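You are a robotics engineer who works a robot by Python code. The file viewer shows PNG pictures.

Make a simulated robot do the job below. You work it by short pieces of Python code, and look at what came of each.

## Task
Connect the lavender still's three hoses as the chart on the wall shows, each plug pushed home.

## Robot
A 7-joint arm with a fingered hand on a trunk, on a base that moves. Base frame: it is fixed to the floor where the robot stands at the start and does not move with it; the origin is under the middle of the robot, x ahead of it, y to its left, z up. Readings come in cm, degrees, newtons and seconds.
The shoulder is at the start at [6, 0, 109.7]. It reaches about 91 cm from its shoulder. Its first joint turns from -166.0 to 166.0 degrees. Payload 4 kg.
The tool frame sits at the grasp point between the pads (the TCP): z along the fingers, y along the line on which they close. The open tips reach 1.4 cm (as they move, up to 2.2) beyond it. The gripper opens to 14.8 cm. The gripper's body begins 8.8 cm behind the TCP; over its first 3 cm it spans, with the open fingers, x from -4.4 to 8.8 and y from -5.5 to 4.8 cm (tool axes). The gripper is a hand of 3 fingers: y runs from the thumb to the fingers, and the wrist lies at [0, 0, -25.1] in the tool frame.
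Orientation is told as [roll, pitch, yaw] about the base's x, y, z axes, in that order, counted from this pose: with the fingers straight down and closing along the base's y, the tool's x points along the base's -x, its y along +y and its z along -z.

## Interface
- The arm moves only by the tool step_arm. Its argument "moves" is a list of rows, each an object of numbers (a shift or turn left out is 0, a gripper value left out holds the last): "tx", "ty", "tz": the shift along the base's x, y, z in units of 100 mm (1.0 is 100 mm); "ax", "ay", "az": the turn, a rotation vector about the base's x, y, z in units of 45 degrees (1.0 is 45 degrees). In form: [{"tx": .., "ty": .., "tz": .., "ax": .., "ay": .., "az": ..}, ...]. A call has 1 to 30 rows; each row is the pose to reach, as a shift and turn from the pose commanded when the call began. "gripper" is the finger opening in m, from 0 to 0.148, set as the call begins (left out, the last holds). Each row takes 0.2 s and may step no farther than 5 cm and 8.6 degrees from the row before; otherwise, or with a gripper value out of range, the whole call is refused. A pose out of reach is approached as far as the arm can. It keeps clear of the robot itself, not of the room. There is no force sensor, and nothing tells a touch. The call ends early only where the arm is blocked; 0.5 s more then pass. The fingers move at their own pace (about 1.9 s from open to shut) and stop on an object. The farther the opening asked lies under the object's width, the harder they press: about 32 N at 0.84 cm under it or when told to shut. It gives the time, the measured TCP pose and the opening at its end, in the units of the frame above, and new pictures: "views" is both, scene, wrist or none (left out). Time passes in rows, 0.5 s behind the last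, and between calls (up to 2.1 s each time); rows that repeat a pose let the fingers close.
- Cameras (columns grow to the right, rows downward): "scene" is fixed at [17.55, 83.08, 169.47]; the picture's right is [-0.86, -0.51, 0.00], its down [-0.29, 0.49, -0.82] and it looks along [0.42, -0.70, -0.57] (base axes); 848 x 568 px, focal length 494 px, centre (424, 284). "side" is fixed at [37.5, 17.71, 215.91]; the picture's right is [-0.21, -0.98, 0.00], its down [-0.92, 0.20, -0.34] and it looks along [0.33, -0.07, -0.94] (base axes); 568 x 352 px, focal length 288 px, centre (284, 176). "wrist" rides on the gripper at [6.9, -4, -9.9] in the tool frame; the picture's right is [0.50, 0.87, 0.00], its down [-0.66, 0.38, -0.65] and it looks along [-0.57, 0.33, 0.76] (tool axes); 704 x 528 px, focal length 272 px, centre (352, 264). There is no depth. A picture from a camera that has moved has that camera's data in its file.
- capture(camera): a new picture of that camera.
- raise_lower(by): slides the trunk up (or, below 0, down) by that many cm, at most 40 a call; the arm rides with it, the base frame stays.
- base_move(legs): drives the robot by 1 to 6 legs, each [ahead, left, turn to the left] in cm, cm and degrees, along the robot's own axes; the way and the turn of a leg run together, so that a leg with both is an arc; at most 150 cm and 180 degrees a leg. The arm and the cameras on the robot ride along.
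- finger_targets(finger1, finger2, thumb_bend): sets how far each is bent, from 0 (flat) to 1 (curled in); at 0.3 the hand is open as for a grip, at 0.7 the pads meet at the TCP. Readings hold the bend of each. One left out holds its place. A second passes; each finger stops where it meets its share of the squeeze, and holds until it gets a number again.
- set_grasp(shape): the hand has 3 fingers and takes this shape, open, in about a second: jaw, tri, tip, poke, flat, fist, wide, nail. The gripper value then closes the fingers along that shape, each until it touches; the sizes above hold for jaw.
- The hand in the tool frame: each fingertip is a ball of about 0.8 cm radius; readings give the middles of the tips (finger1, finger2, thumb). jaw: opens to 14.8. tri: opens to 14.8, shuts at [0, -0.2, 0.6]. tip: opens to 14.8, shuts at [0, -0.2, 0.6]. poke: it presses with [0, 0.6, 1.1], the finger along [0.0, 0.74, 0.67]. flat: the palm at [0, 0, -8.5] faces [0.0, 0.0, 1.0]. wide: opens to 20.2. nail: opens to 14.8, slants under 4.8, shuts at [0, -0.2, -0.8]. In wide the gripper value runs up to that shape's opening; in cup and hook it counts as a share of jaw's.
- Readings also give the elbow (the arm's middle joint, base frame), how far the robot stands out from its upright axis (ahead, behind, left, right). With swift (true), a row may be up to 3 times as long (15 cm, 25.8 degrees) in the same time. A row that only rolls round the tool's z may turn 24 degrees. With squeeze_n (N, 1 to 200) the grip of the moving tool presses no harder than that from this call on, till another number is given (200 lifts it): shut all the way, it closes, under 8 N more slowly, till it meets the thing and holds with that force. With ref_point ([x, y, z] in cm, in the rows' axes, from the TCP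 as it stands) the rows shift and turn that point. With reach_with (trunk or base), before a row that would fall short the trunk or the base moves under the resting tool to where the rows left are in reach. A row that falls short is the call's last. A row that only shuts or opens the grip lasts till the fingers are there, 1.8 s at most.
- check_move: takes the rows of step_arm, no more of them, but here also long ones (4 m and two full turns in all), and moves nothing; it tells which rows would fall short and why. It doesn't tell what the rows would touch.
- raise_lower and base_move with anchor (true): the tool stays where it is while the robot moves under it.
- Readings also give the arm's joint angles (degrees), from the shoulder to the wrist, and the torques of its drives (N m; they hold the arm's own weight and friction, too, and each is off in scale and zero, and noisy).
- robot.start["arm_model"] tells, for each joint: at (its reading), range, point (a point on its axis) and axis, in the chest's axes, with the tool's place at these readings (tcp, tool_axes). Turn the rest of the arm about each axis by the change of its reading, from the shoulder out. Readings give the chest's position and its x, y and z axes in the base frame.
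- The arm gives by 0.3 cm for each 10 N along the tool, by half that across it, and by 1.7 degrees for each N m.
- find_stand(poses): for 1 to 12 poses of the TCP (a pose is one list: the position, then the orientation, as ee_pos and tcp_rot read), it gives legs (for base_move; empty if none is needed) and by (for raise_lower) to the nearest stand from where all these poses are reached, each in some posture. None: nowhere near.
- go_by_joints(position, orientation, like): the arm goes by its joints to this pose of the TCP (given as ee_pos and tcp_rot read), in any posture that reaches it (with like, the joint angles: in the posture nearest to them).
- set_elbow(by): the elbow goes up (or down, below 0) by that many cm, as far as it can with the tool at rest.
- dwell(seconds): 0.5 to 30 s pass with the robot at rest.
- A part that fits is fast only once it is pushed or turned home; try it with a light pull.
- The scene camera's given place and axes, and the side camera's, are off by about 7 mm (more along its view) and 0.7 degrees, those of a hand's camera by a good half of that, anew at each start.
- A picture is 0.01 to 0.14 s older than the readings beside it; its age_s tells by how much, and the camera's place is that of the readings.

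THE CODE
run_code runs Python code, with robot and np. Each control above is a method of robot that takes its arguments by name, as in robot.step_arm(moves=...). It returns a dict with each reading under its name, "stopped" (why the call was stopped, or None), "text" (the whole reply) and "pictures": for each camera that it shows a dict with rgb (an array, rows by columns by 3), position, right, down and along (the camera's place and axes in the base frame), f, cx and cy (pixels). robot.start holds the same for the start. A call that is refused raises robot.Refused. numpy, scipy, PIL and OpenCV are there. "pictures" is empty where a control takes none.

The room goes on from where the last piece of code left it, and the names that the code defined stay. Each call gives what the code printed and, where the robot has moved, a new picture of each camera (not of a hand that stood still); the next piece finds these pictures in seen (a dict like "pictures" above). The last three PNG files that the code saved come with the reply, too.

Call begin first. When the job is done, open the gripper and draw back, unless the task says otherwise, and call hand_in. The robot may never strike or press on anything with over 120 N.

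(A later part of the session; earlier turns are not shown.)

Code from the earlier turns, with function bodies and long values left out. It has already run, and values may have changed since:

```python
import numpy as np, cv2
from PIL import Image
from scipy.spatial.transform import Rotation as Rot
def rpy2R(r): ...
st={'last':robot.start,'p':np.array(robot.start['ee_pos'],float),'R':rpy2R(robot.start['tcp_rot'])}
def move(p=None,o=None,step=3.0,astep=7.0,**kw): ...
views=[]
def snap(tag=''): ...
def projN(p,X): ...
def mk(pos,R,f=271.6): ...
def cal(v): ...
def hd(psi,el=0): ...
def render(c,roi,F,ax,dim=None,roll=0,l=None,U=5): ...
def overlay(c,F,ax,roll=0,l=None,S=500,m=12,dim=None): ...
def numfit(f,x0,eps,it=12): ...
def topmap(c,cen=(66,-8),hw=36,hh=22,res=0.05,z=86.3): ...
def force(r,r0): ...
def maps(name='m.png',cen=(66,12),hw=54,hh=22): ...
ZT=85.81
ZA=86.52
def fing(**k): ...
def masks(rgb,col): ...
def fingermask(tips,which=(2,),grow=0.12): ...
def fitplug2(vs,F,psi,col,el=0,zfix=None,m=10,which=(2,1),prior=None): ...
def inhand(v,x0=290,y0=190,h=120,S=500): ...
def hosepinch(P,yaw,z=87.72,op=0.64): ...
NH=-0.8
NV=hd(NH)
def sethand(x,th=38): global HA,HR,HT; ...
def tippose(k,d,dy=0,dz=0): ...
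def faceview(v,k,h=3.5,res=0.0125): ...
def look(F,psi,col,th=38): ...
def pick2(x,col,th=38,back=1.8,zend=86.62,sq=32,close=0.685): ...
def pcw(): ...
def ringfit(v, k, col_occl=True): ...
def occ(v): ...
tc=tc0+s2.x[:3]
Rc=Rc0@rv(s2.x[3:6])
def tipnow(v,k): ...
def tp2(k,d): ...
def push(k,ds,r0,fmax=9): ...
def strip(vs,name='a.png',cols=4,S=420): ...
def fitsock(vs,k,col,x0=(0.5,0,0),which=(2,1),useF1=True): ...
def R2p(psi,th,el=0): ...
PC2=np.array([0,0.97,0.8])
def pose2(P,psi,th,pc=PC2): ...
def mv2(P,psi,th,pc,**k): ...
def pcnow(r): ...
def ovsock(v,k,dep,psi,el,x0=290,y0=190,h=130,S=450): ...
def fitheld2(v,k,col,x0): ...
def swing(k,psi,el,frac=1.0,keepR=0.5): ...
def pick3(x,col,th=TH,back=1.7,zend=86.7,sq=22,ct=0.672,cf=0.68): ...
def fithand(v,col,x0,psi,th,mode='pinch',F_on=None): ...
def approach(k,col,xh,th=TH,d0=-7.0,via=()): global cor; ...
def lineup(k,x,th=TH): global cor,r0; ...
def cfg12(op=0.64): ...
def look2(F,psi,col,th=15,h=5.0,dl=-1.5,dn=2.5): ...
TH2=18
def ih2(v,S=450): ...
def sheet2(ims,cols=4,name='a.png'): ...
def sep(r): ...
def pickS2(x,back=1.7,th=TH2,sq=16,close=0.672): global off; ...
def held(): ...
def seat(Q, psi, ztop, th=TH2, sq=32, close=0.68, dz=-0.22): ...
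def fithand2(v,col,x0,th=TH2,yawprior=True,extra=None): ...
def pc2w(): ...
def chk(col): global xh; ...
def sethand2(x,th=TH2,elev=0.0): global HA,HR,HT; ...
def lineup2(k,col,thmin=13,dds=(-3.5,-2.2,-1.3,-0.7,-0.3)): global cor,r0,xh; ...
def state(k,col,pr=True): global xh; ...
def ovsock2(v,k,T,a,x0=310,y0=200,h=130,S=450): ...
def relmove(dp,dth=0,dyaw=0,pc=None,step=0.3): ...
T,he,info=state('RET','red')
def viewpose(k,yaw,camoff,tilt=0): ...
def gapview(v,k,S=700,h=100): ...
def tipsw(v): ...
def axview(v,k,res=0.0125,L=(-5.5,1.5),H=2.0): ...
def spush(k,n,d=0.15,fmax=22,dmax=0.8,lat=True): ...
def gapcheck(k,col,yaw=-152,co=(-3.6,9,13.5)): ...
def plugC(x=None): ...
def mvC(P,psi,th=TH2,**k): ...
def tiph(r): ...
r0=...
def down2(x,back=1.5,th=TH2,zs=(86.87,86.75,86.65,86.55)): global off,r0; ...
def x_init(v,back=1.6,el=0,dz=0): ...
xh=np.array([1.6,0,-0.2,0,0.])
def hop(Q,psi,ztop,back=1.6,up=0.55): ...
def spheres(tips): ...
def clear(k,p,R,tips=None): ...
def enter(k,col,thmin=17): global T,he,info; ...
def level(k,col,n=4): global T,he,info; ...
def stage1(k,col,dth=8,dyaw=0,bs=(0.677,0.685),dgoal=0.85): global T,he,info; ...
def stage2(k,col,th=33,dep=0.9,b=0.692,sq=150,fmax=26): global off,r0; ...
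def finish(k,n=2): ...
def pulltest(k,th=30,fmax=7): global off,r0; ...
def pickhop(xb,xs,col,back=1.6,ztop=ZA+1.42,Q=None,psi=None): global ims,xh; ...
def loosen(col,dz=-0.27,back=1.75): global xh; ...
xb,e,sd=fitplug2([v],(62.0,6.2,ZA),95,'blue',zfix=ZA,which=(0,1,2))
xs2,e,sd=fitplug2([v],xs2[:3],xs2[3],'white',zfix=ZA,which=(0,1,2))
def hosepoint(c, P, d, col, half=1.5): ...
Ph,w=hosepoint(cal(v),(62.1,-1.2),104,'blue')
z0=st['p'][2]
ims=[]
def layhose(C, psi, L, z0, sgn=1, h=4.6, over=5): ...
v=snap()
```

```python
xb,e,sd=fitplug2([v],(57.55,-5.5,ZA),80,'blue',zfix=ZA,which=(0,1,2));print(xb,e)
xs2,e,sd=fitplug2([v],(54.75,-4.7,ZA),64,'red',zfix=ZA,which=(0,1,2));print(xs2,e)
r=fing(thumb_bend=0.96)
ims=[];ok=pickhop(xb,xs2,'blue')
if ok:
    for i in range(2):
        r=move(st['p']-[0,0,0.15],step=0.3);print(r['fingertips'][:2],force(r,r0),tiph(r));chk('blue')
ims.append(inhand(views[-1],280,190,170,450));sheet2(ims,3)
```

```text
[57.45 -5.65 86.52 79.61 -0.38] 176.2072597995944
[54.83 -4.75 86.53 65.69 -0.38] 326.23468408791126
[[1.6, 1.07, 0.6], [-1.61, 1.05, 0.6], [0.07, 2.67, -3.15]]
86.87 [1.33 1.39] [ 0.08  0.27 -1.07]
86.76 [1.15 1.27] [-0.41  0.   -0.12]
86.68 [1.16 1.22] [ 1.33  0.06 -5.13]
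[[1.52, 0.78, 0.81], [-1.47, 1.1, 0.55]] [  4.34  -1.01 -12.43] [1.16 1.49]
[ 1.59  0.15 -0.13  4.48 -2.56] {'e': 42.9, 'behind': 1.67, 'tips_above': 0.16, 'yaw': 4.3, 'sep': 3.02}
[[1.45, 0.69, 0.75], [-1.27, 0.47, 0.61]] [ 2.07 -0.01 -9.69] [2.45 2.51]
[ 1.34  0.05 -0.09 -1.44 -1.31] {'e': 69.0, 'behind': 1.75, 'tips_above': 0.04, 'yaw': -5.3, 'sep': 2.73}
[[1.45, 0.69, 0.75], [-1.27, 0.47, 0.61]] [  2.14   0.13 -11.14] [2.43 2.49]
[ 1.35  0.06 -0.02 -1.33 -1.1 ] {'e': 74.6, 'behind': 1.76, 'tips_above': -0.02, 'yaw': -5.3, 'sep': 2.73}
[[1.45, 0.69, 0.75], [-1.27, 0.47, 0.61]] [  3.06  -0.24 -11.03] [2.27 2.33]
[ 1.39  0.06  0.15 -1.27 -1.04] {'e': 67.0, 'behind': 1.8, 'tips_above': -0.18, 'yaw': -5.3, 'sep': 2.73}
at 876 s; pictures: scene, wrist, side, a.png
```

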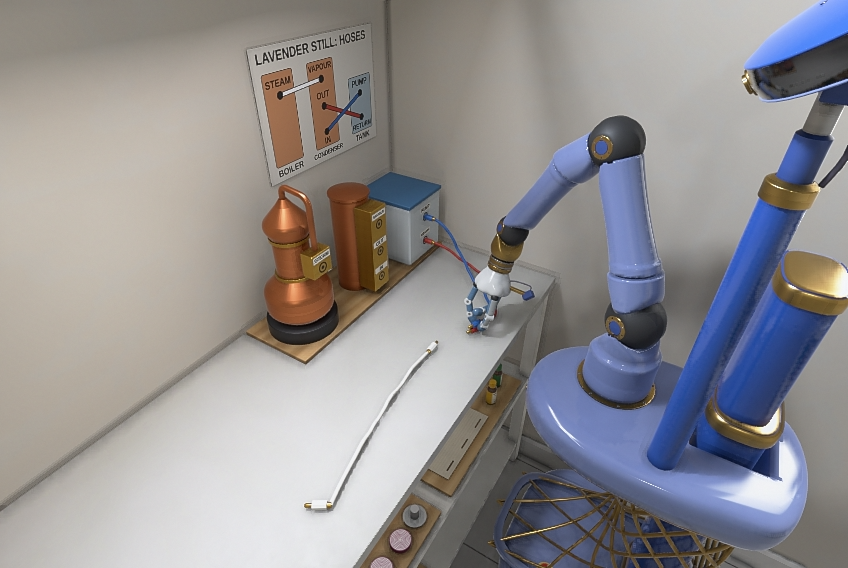

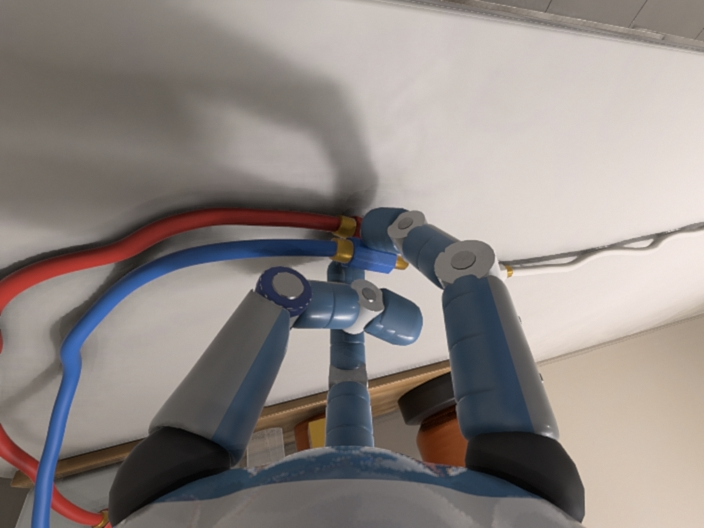

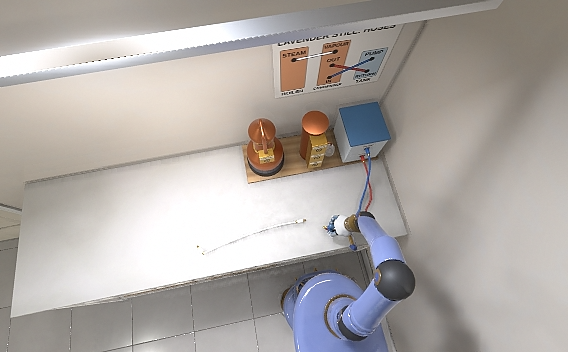

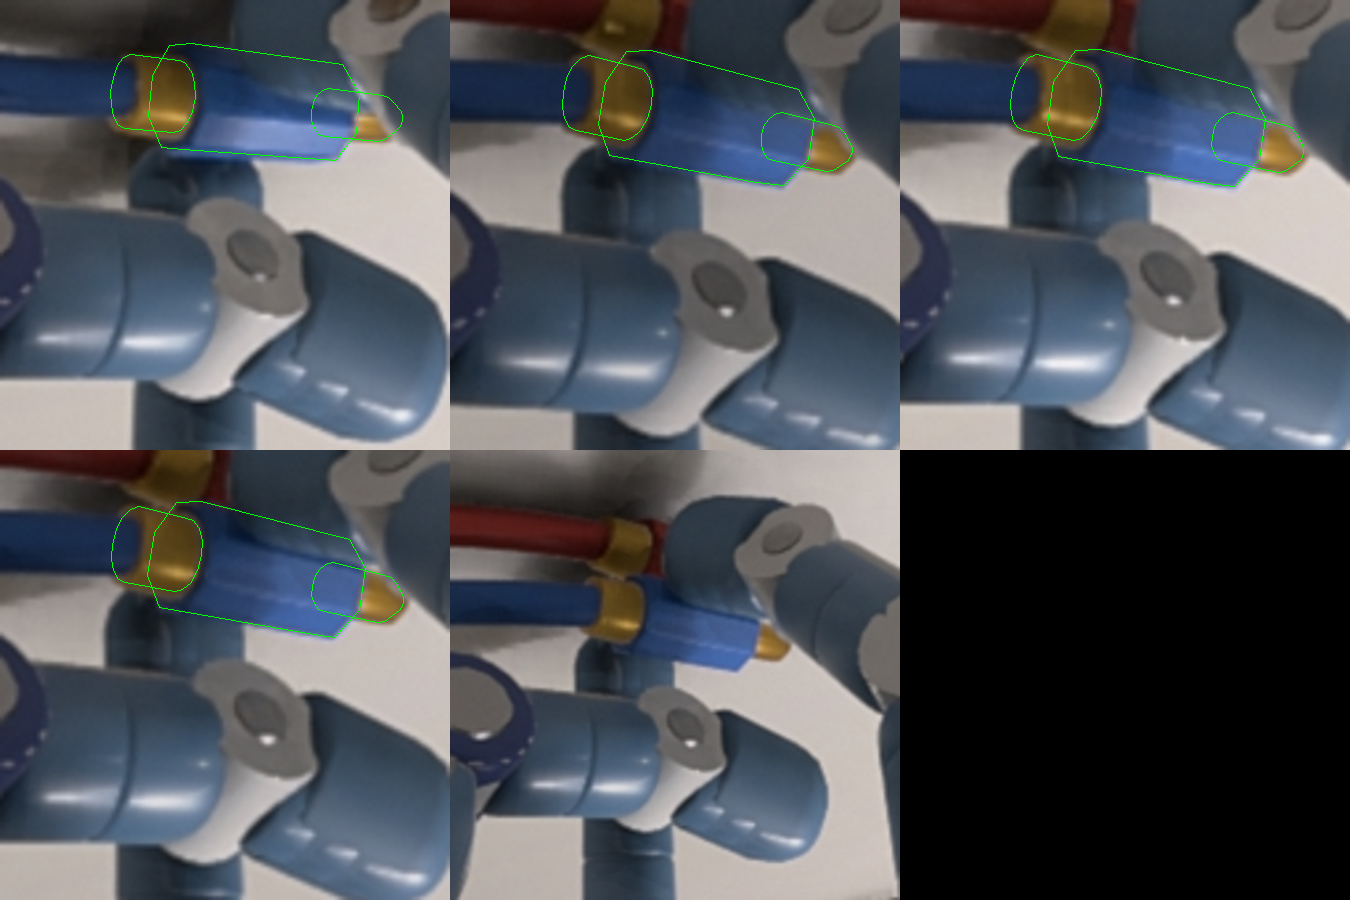

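```python
ims=[]
r=move(st['p']-[0,0,0.17],step=0.3);print(r['fingertips'][:2],force(r,r0),tiph(r));chk('blue')
r=move(st['p']+[0,0,1.0],step=0.4);print(r['fingertips'][:2],force(r,r0),tiph(r));chk('blue')
sheet2(ims,2)
```

```text
[[1.47, 0.58, 0.7], [-1.27, 0.47, 0.61]] [ 1.4   0.06 -6.43] [1.99 2.03]
[1.31 0.12 0.6  0.38 0.1 ] {'e': 58.3, 'behind': 1.77, 'tips_above': -0.59, 'yaw': -2.8, 'sep': 2.74}
[[1.47, 0.58, 0.7], [-1.27, 0.47, 0.61]] [ 3.33  0.09 -9.79] [2.97 3.03]
[1.25 0.16 0.69 1.47 1.63] {'e': 56.6, 'behind': 1.73, 'tips_above': -0.64, 'yaw': -2.8, 'sep': 2.74}
at 878 s; pictures: scene, wrist, side, a.png
```

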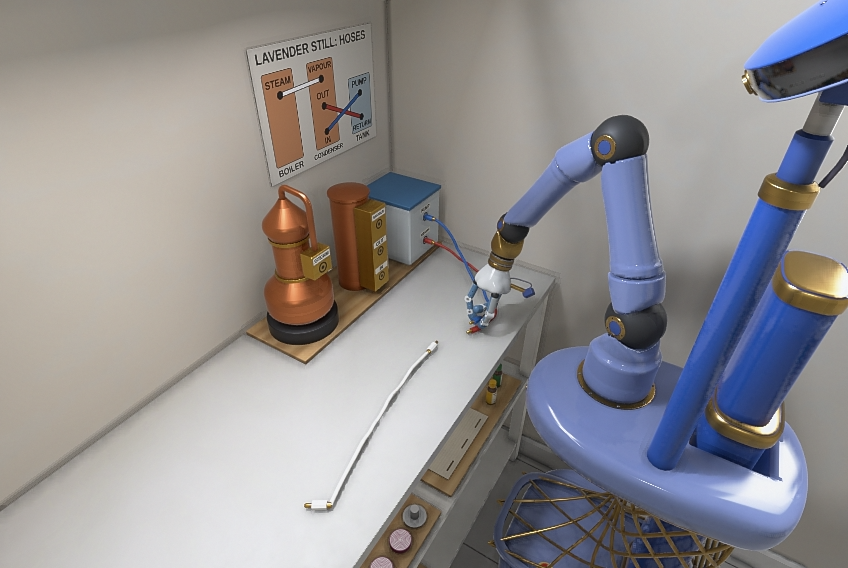

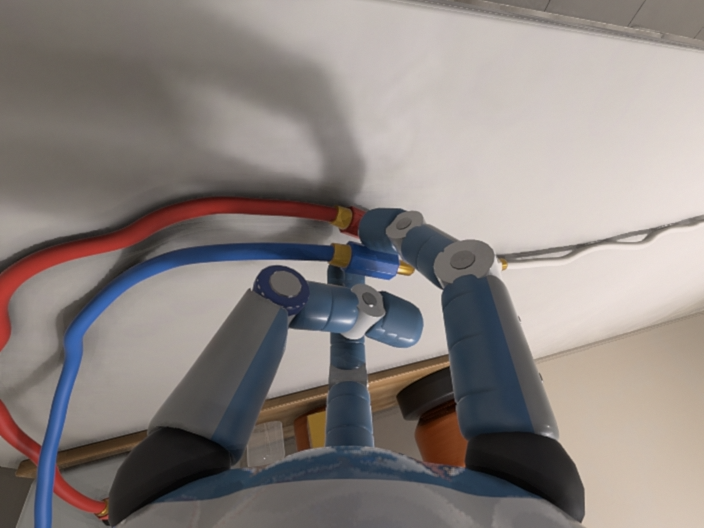

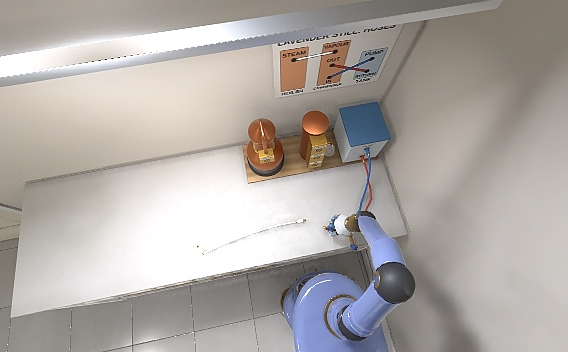

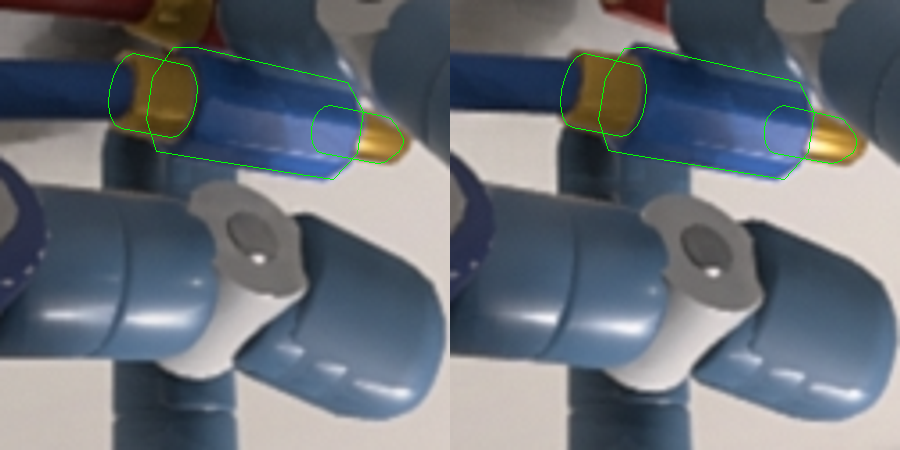

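```python
ims=[]
r=robot.dwell(seconds=1.5);st['last']=r;print(r['fingertips'][:2]);ok=chk('blue')
for P,psi in (((58,-5,89.5),50),((64,-5,90),25)):
    if not ok or xh[2]>0.95: break
    r=mvC(P,psi,step=1.5,astep=6);ok=chk('blue')
sheet2(ims,3)
```

```text
[[1.47, 0.58, 0.7], [-1.27, 0.47, 0.61]]
[1.25 0.16 0.69 1.47 1.65] {'e': 56.5, 'behind': 1.73, 'tips_above': -0.64, 'yaw': -2.8, 'sep': 2.74}
[1.22 0.18 0.76 2.35 4.41] {'e': 78.9, 'behind': 1.74, 'tips_above': -0.62, 'yaw': -2.8, 'sep': 2.74}
[1.18 0.2  0.86 2.61 7.23] {'e': 85.8, 'behind': 1.74, 'tips_above': -0.64, 'yaw': -2.8, 'sep': 2.74}
at 882 s; pictures: scene, wrist, side, a.png
```

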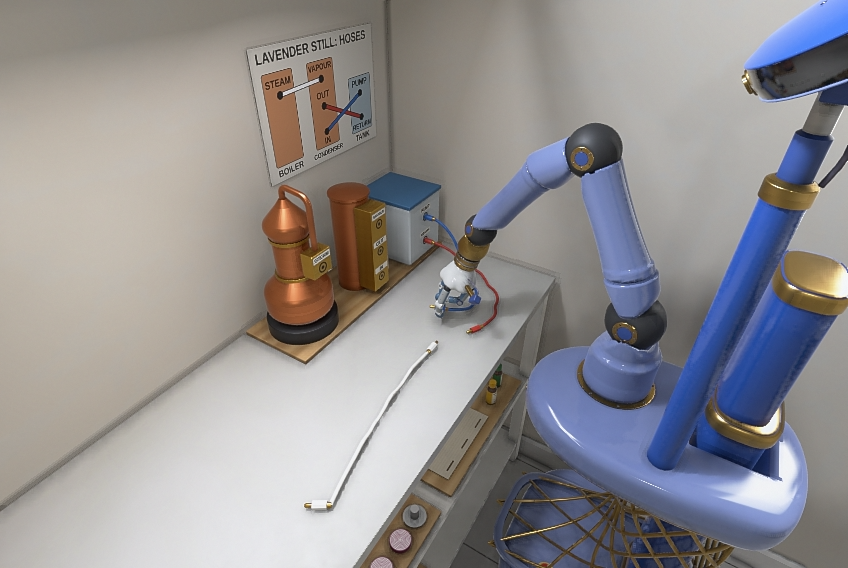

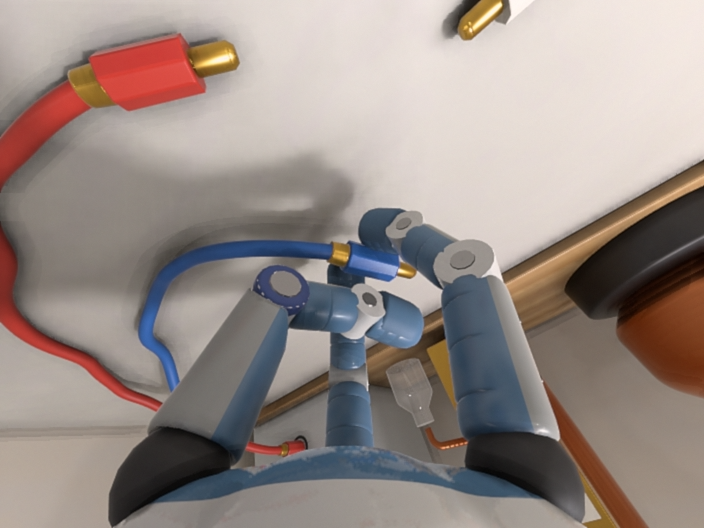

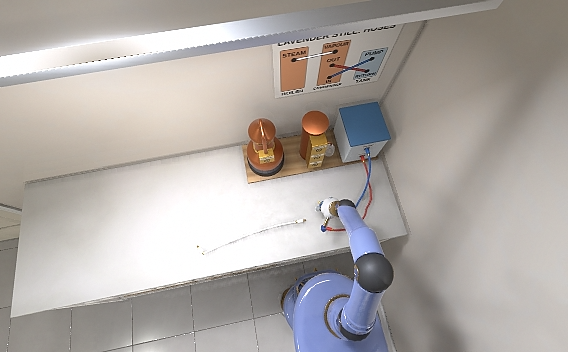

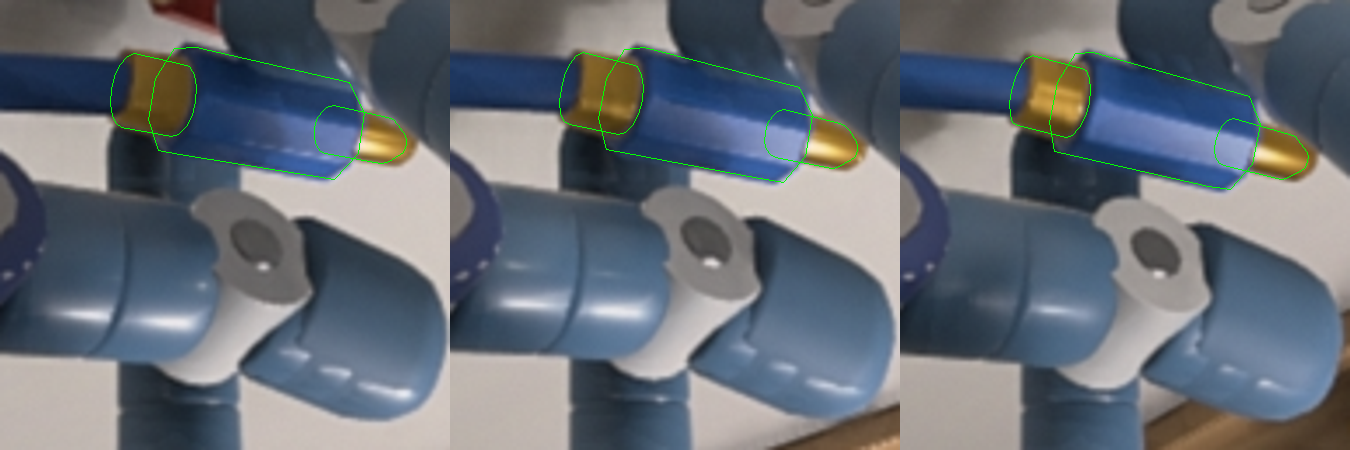

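```python
v=views[-1];ims=[]
def masksH(rgb,col):
    f=rgb.astype(np.float32);R,G,B=f[...,0],f[...,1],f[...,2];M=f.max(-1)+8
    b,bd=masks(rgb,col)
    if col=='blue': bd=np.clip(((B-G)/M-0.02)/0.26,0,1)
    return b,bd
def fith3(v,col,x0,wy=30,ylat=0.06,nose=True,x_prior=None,wp=None):
    R=R2p(0,TH2);tp=-R@PC2;c=mk(tp+R@tc,R@Rc);c['rgb']=v['rgb']
    T=np.array(v['tips']);t1=tp+R@T[0];t2=tp+R@T[1];mid=(t1+t2)/2;dl=t1-t2;yaw=np.degrees(np.arctan2(-dl[0],dl[1]))
    roi=(300,215,430,305);sl=(slice(roi[1],roi[3]),slice(roi[0],roi[2]))
    b,bd=[None if q is None else cv2.GaussianBlur(q,(0,0),0.6) for q in masksH(v['rgb'][sl],col)]
    f_=v['rgb'][sl].astype(np.float32);M=f_.max(-1)+8
    fin=(((f_[...,2]-f_[...,0])/M>0.18)&((f_[...,2]-f_[...,1])/M<0.25)&((f_[...,1]-f_[...,0])/M>0.12)).astype(np.uint8)
    w=1.0-fingermask(v['tips'],(0,),0.05)[sl]*cv2.dilate(fin,np.ones((5,5),np.uint8))
    if col=='blue': w=w*(1-cv2.erode(fin,np.ones((2,2),np.uint8)))
    x=np.array(x0,float)
    for rad in (15,7):
        im0=render(c,roi,x[:3],hd(x[3],x[4]));w2=w*cv2.dilate((im0[...,:2].sum(-1)>0.3).astype(np.uint8),np.ones((rad,rad),np.uint8))
        wb=w2.copy()
        if not nose:
            u=projN(c,np.array([x[:3]-1.5*hd(x[3],x[4])]))[0,0]-roi[0];wb[:,int(u):]=0
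        def f(x):
            a=hd(x[3],x[4]);im=render(c,roi,x[:3],a);out=[((im[...,0]-b)*wb).ravel()]
            if bd is not None: out.append(((im[...,1]-bd)*w2*(1-cv2.dilate(im[...,2],np.ones((7,7))))).ravel()*0.8)
            q=x[:3]+a*((mid-x[:3])@a)
            out.append([(q[1]-mid[1])/ylat*2,(x[3]-yaw)/wy*2])
            if x_prior is not None: out.append((x-x_prior)/np.array(wp)*2)
            return np.concatenate(out)
        x,e,sd=numfit(f,x,[.03]*3+[1,1.5],12)
    a=hd(x[3],x[4]);q=x[:3]+a*((mid-x[:3])@a)
    return x,dict(e=round(e,1),behind=round(float((x[:3]-mid)@a),2),tips_above=round(float(mid[2]-q[2]),2),lat=round(float(q[1]-mid[1]),2),yaw=round(float(yaw),1),sep=round(float(np.linalg.norm(dl)),2)),c
for kw in (dict(wy=30),dict(wy=30,ylat=0.5),dict(wy=30,nose=False)):
    x,info,c=fith3(v,'blue',xh,**kw);print(x,info,'tip',x[:3]+1.4*hd(x[3],x[4]));ims.append(overlay(c,x[:3],hd(x[3],x[4]),S=600))
print(xh[:3]+1.4*hd(xh[3],xh[4]))
sheet2(ims,3)
```

```text
[1.17 0.25 0.93 4.53 9.17] {'e': 78.9, 'behind': 1.77, 'tips_above': -0.65, 'lat': 0.01, 'yaw': -2.8, 'sep': 2.74} tip [2.55 0.36 1.15]
[1.06 0.33 1.01 3.64 8.04] {'e': 78.8, 'behind': 1.66, 'tips_above': -0.78, 'lat': 0.12, 'yaw': -2.8, 'sep': 2.74} tip [2.44 0.41 1.21]
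[1.16 0.19 0.93 3.27 9.09] {'e': 58.4, 'behind': 1.76, 'tips_above': -0.65, 'lat': -0.0, 'yaw': -2.8, 'sep': 2.74} tip [2.54 0.27 1.15]
[2.57 0.26 1.03]
at 882 s; pictures: a.png
```

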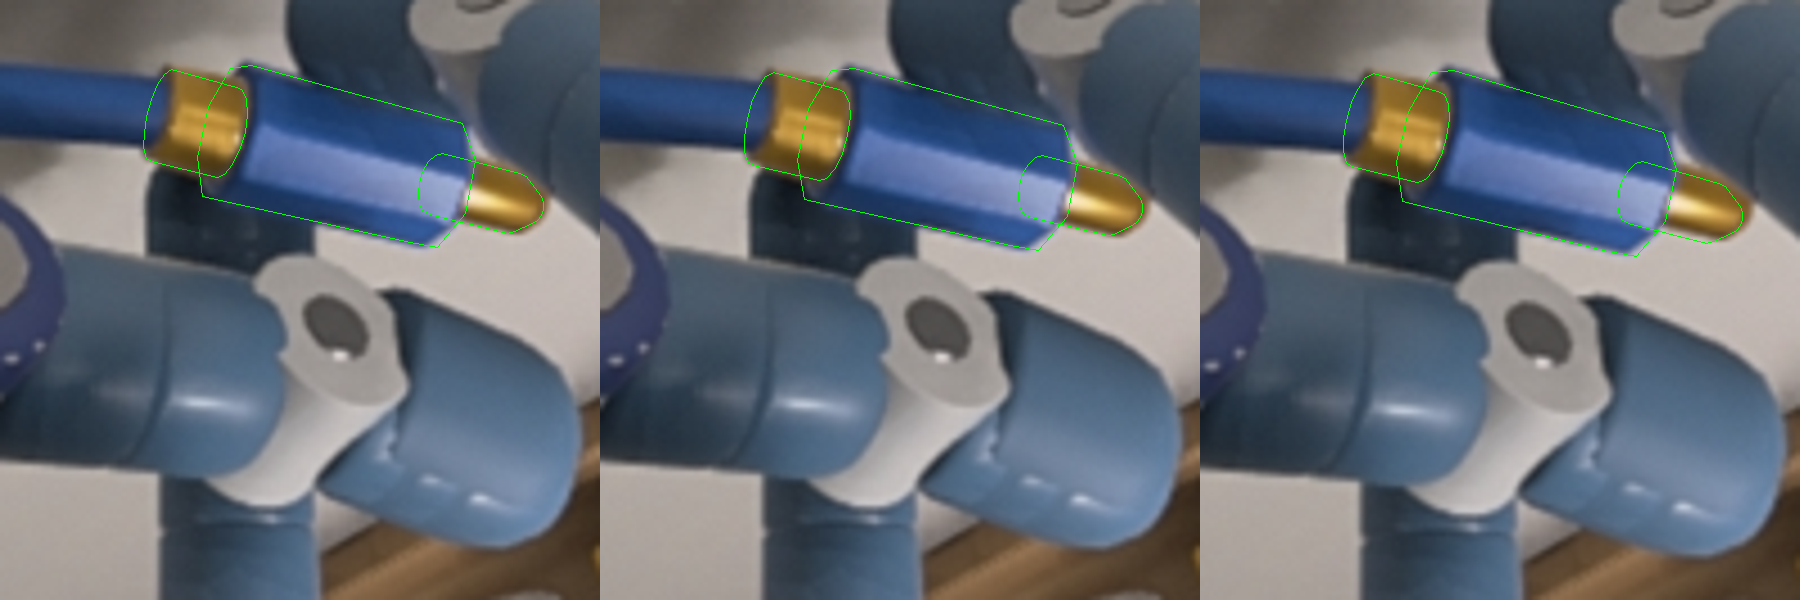

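```python
fithand2_old=fithand2
FH=dict(wy=20,nose=True)
def fithand2(v,col,x0,**k): return fith3(v,col,x0,**FH)
def sethand2(x,th=TH2,elev=0.0):
    global HT,HA,HR
    R=R2p(0,th);a=R.T@hd(x[3],x[4]);HT=PC2+R.T@(x[:3]+dtip)+1.4*a;HA=a
    R=R2p(NH,th);w=R@a;t=hd(NH,elev);ax=np.cross(w,t);HR=Rot.from_rotvec(ax/max(np.linalg.norm(ax),1e-9)*np.arcsin(np.linalg.norm(ax))).as_matrix()@R
dtip=np.array([0.02,0.08,0.0]);FH['nose']=False
xh=x;ims=[]
r=mvC((71,-6.2,91.8),3,step=1.5,astep=6);ok=chk('blue')
v=lineup2('IN','blue',thmin=15)
```

```text
[ 1.15  0.18  1.06  4.99 15.77] {'e': 62.6, 'behind': 1.87, 'tips_above': -0.55, 'lat': 0.0, 'yaw': -1.8, 'sep': 2.59}
-3.5 tip [-3.64  0.14  0.02] head/el [-1.23 14.03] [ 1.12  0.16  1.1   4.37 17.09] {'e': 60.8, 'behind': 1.87, 'tips_above': -0.55, 'lat': 0.0, 'yaw': -1.8, 'sep': 2.59}
-2.2 tip [-2.04 -0.1   0.2 ] head/el [-0.66 14.78] [ 1.11  0.17  1.12  4.49 17.74] {'e': 63.6, 'behind': 1.88, 'tips_above': -0.55, 'lat': 0.01, 'yaw': -1.8, 'sep': 2.59}
-1.3 tip [-1.32 -0.17 -0.11] head/el [-1.56 14.21] [ 1.12  0.14  1.09  3.6  17.14] {'e': 62.4, 'behind': 1.87, 'tips_above': -0.55, 'lat': -0.0, 'yaw': -1.8, 'sep': 2.59}
-0.7 tip [-0.75 -0.12 -0.02] head/el [-0.67 14.05] [ 1.12  0.14  1.09  3.6  17.15] {'e': 62.0, 'behind': 1.87, 'tips_above': -0.55, 'lat': -0.0, 'yaw': -1.8, 'sep': 2.59}
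-0.3 tip [-0.31 -0.03 -0.03] head/el [-1.12 14.11] [ 1.11  0.13  1.1   3.26 17.24] {'e': 64.3, 'behind': 1.86, 'tips_above': -0.55, 'lat': 0.0, 'yaw': -1.8, 'sep': 2.59}
at 889 s; pictures: scene, wrist, side, a.png
```

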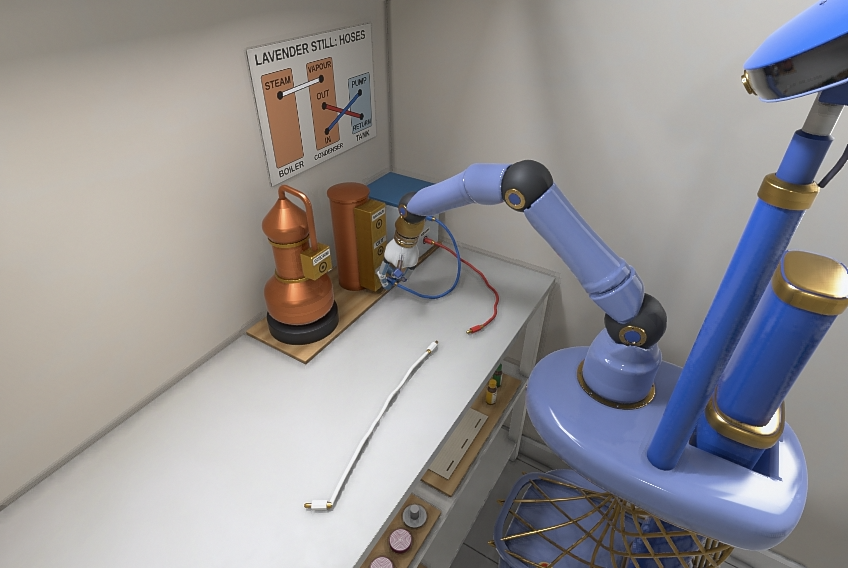

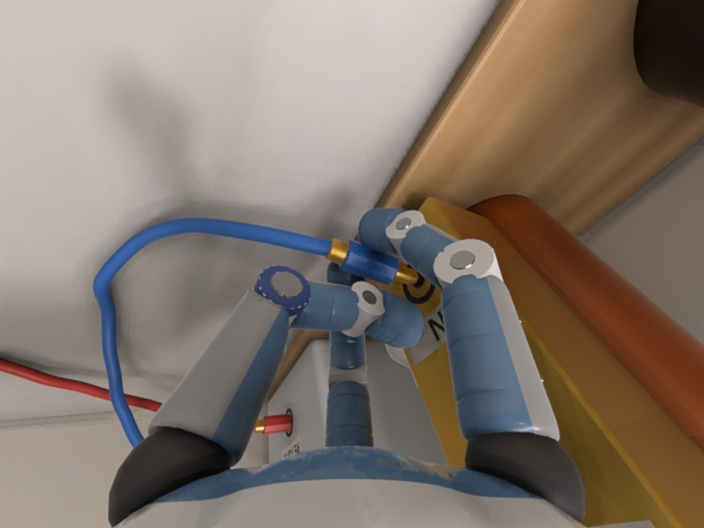

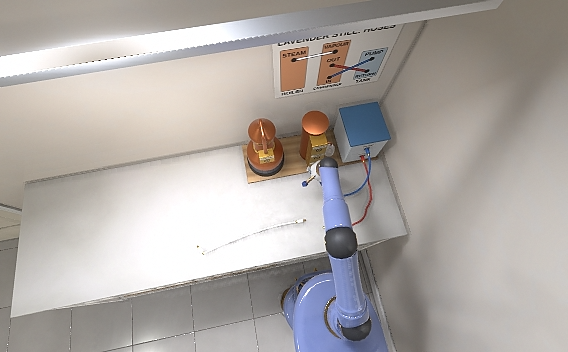

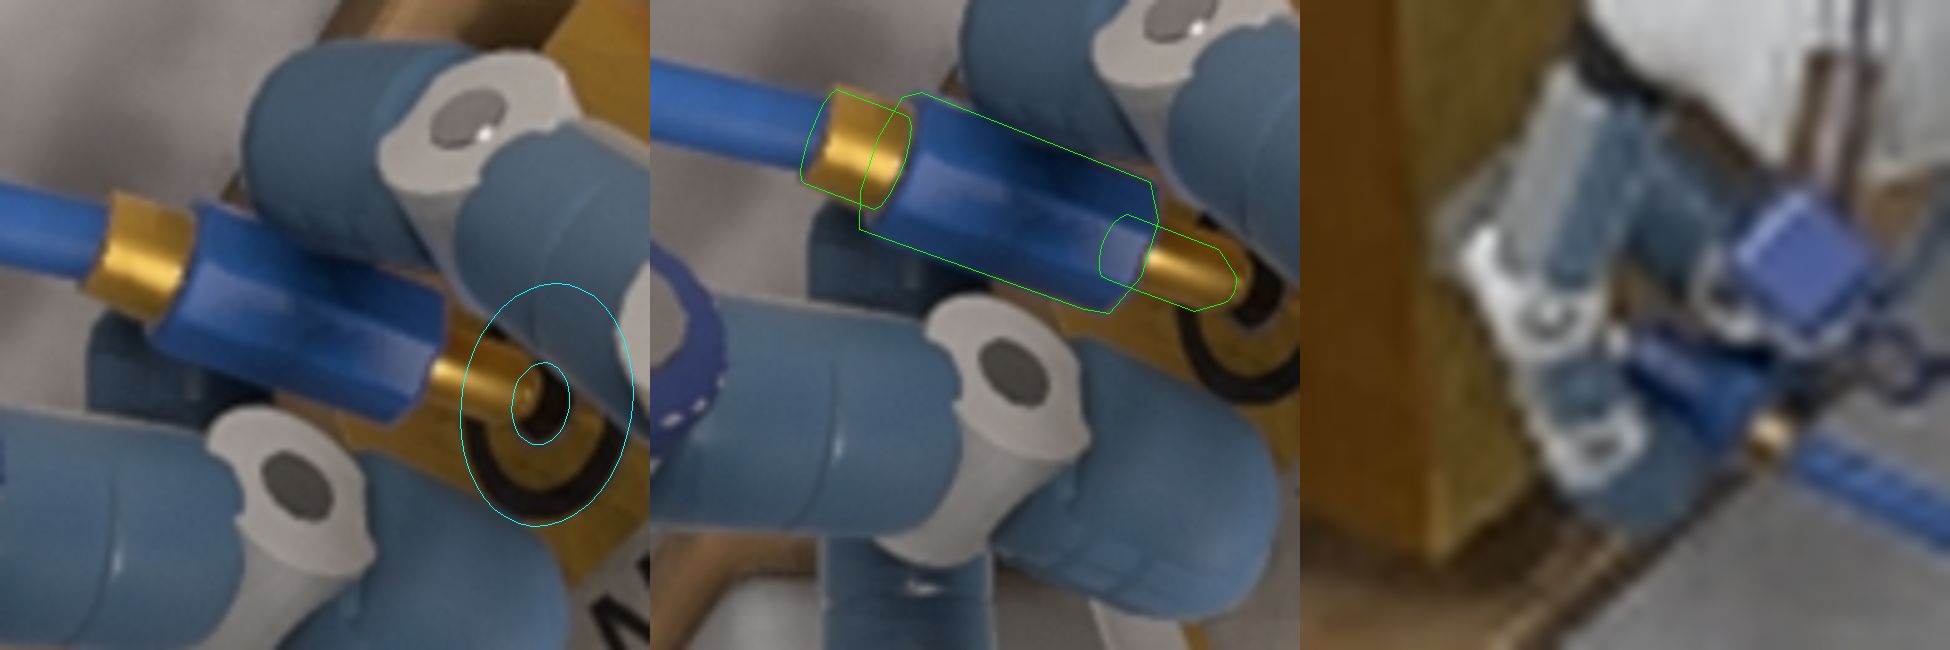

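```python
dtip=np.array([0.02,0.15,0.0]);ims=[]
if enter('IN','blue',thmin=15): level('IN','blue')
print(clear('IN',st['p'],st['R']))
sheet2(ims,3)
```

```text
0.0 [14.8, 0.7, -94.1]
  tip [-0.15 -0.21  0.09] head/el [-1.1  14.38] {'e': 58.4, 'behind': 1.87, 'tips_above': -0.54, 'lat': 0.0, 'yaw': -1.8, 'sep': 2.59} F [-0.3   0.08  0.44]
0.2 [14.8, 0.7, -94.1]
  tip [ 0.21 -0.25  0.11] head/el [-1.11 14.35] {'e': 58.2, 'behind': 1.87, 'tips_above': -0.54, 'lat': 0.0, 'yaw': -1.8, 'sep': 2.59} F [ 1.22 -0.05 -0.79]
0.35 [14.8, 0.7, -94.1]
  tip [ 0.34 -0.19  0.02] head/el [-0.63 15.16] {'e': 61.6, 'behind': 1.88, 'tips_above': -0.54, 'lat': -0.0, 'yaw': -1.8, 'sep': 2.59} F [ 0.35  0.02 -0.27]
  tip [ 0.26 -0.11  0.13] head/el [-0.88 11.98] {'e': 70.8, 'behind': 1.75, 'tips_above': -0.67, 'lat': 0.0, 'yaw': -2.7, 'sep': 2.78} F [1.3  0.03 0.46]
  tip [ 0.31 -0.12  0.14] head/el [-1.62  7.58] {'e': 73.9, 'behind': 1.62, 'tips_above': -0.68, 'lat': 0.0, 'yaw': -1.0, 'sep': 2.73} F [ 2.36 -0.4  -0.5 ]
  tip [ 0.24 -0.16  0.15] head/el [-1.15  2.66] {'e': 66.3, 'behind': 1.6, 'tips_above': -0.69, 'lat': 0.01, 'yaw': -1.0, 'sep': 2.73} F [ 2.21 -0.25 -0.15]
  tip [ 0.15 -0.11  0.18] head/el [-1.1 -0. ] {'e': 65.7, 'behind': 1.55, 'tips_above': -0.69, 'lat': 0.01, 'yaw': -1.0, 'sep': 2.73} F [ 1.9  -0.07  0.41]
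{'face': (np.float64(0.63), 12)}
at 893 s; pictures: scene, wrist, side, a.png
```

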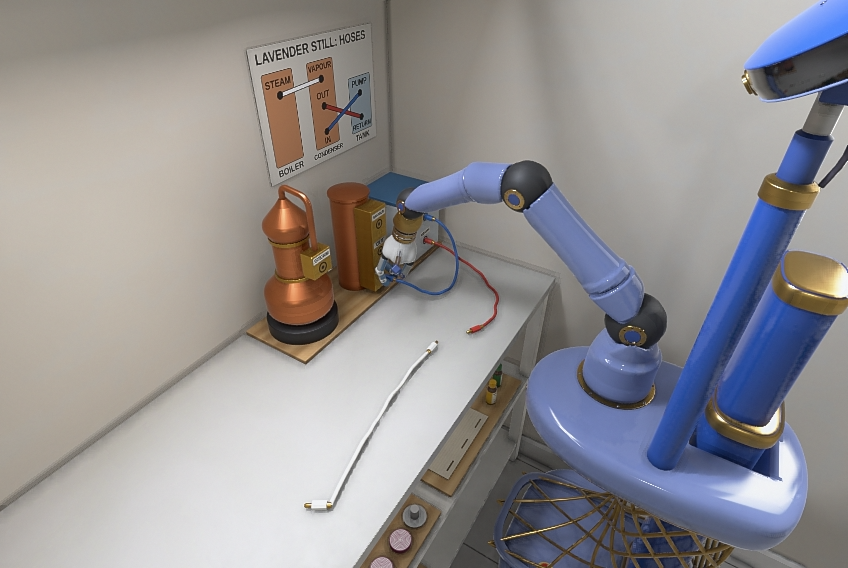

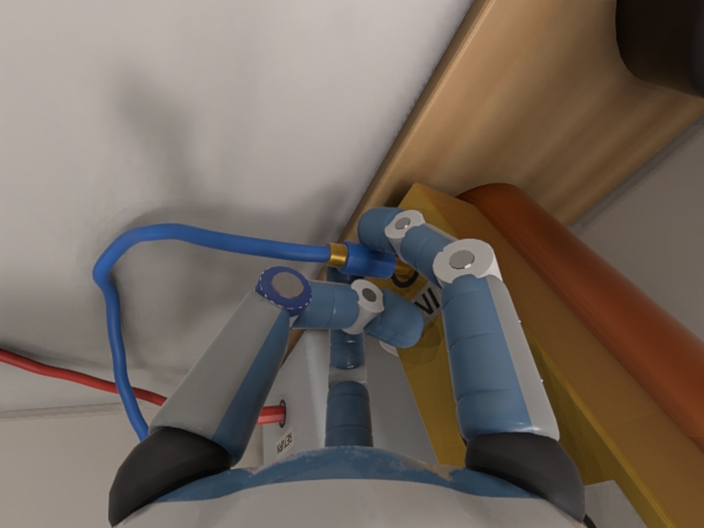

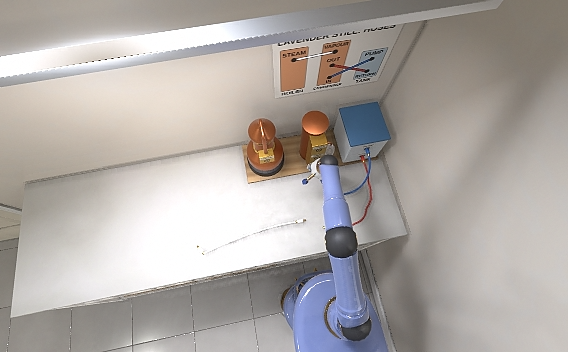

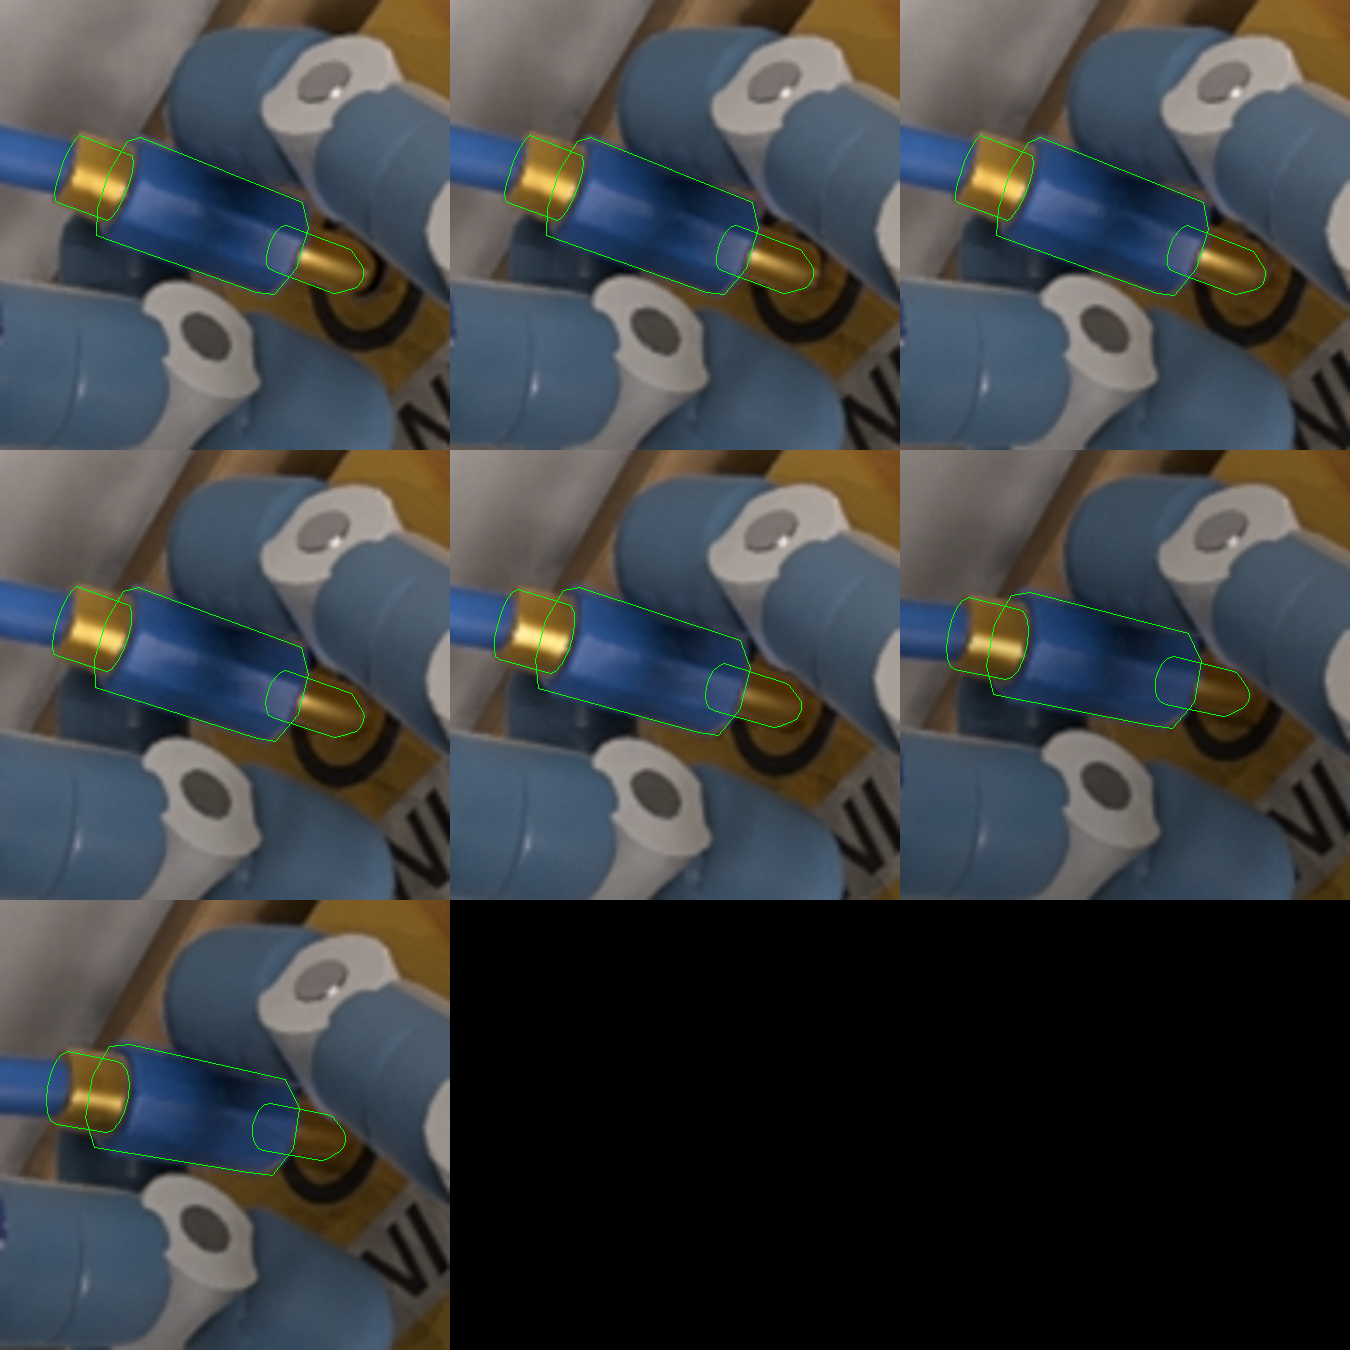

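```python
def stage1(k,col,dth=8,dyaw=0,bs=(0.676,0.684),dgoal=0.8,hb=0):
    global T,he,info
    r=relmove(NV*0.04+[0,0,-0.03],dth=dth,dyaw=dyaw);print(r['tcp_rot']);T,he,info=state(k,col)
    robot.step_arm(moves=[{'tx':0}],squeeze_n=60)
    for b in bs:
        r=relmove(NV*0.09+[0,0,np.clip(np.radians(he[1])*1.5,-0.1,0.15)]);r=fing(finger1=b,finger2=b);print(b,r['fingertips'][:2]);T,he,info=state(k,col)
        if info['tips_above']<-0.95 or info['sep']<2.3: print('check!');return
    for i in range(8):
        dy=np.clip(np.radians(he[0]+hb-NH)*2.5*0.5,-0.08,0.08);dz=np.clip(np.radians(he[1])*2.5*0.6,-0.15,0.18)
        r=relmove(NV*0.14+[0,dy,dz]);T,he,info=state(k,col)
        if np.linalg.norm(force(r,r0))>12 or info['behind']+1.4-T[0]<1.6 or T[0]>dgoal or info['tips_above']<-0.95: break
    print(clear(k,cal(views[-1])['tp'],st['R']))
ims=[];stage1('IN','blue',dth=9,dyaw=2,hb=1.5);sheet2(ims[-9:],3)
```

```text
[23.7, 1.2, -92.0]
  tip [ 0.08 -0.2   0.4 ] head/el [0.04 4.23] {'e': 66.0, 'behind': 1.5, 'tips_above': -0.72, 'lat': 0.01, 'yaw': -1.2, 'sep': 2.67} F [ 3.59 -0.19 -2.84]
0.676 [[1.16, 0.81, 0.61], [-1.28, 0.92, 0.63]]
  tip [ 0.03 -0.24  1.72] head/el [ 0.65 26.25] {'e': 84.7, 'behind': 1.6, 'tips_above': -0.72, 'lat': -0.01, 'yaw': 2.6, 'sep': 2.44} F [ 4.17 -0.26 -4.07]
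0.684 [[1.12, 0.57, 0.8], [-1.24, 0.37, 0.75]]
  tip [-0.02 -0.17  1.55] head/el [ 1.76 26.47] {'e': 100.3, 'behind': 1.66, 'tips_above': -0.7, 'lat': 0.01, 'yaw': -5.0, 'sep': 2.37} F [ 2.91 -0.07 -2.83]
  tip [ 0.01 -0.    1.82] head/el [ 1.92 25.6 ] {'e': 108.5, 'behind': 1.58, 'tips_above': -0.69, 'lat': 0.0, 'yaw': -2.1, 'sep': 2.32} F [ 2.65  0.05 -2.24]
  tip [ 0.2  -0.11  2.04] head/el [-0.1  25.32] {'e': 98.3, 'behind': 1.55, 'tips_above': -0.75, 'lat': 0.01, 'yaw': -2.1, 'sep': 2.32} F [ 2.39  0.08 -2.01]
  tip [0.12 0.03 2.27] head/el [ 0.31 28.49] {'e': 95.2, 'behind': 1.54, 'tips_above': -0.76, 'lat': 0.01, 'yaw': -2.1, 'sep': 2.32} F [ 2.83 -0.04 -2.06]
  tip [0.1  0.2  2.72] head/el [ 2.5  33.22] {'e': 125.5, 'behind': 1.55, 'tips_above': -0.73, 'lat': 0.0, 'yaw': -2.1, 'sep': 2.32} F [ 4.04 -0.03 -2.13]
  tip [0.3  0.21 2.75] head/el [ 4.07 33.54] {'e': 151.6, 'behind': 1.53, 'tips_above': -0.56, 'lat': 0.0, 'yaw': 0.1, 'sep': 2.29} F [ 5.33  0.15 -2.77]
  tip [0.37 0.4  2.84] head/el [ 3.61 32.95] {'e': 199.7, 'behind': 1.47, 'tips_above': -0.55, 'lat': -0.0, 'yaw': -2.9, 'sep': 2.17} F [ 4.67 -0.2  -2.83]
  tip [0.39 0.3  2.99] head/el [ 0.21 33.63] {'e': 205.1, 'behind': 1.43, 'tips_above': -0.58, 'lat': -0.02, 'yaw': -2.9, 'sep': 2.17} F [ 4.63  0.05 -2.81]
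  tip [-1.    0.05  1.01] head/el [-28.62 -24.31] {'e': 495.2, 'behind': -1.05, 'tips_above': -0.01, 'lat': -0.11, 'yaw': 3.3, 'sep': 1.74} F [ 1.99 -0.01 -1.72]
{'face': (np.float64(-0.08), 7)}
at 903 s; pictures: scene, wrist, side, a.png
```

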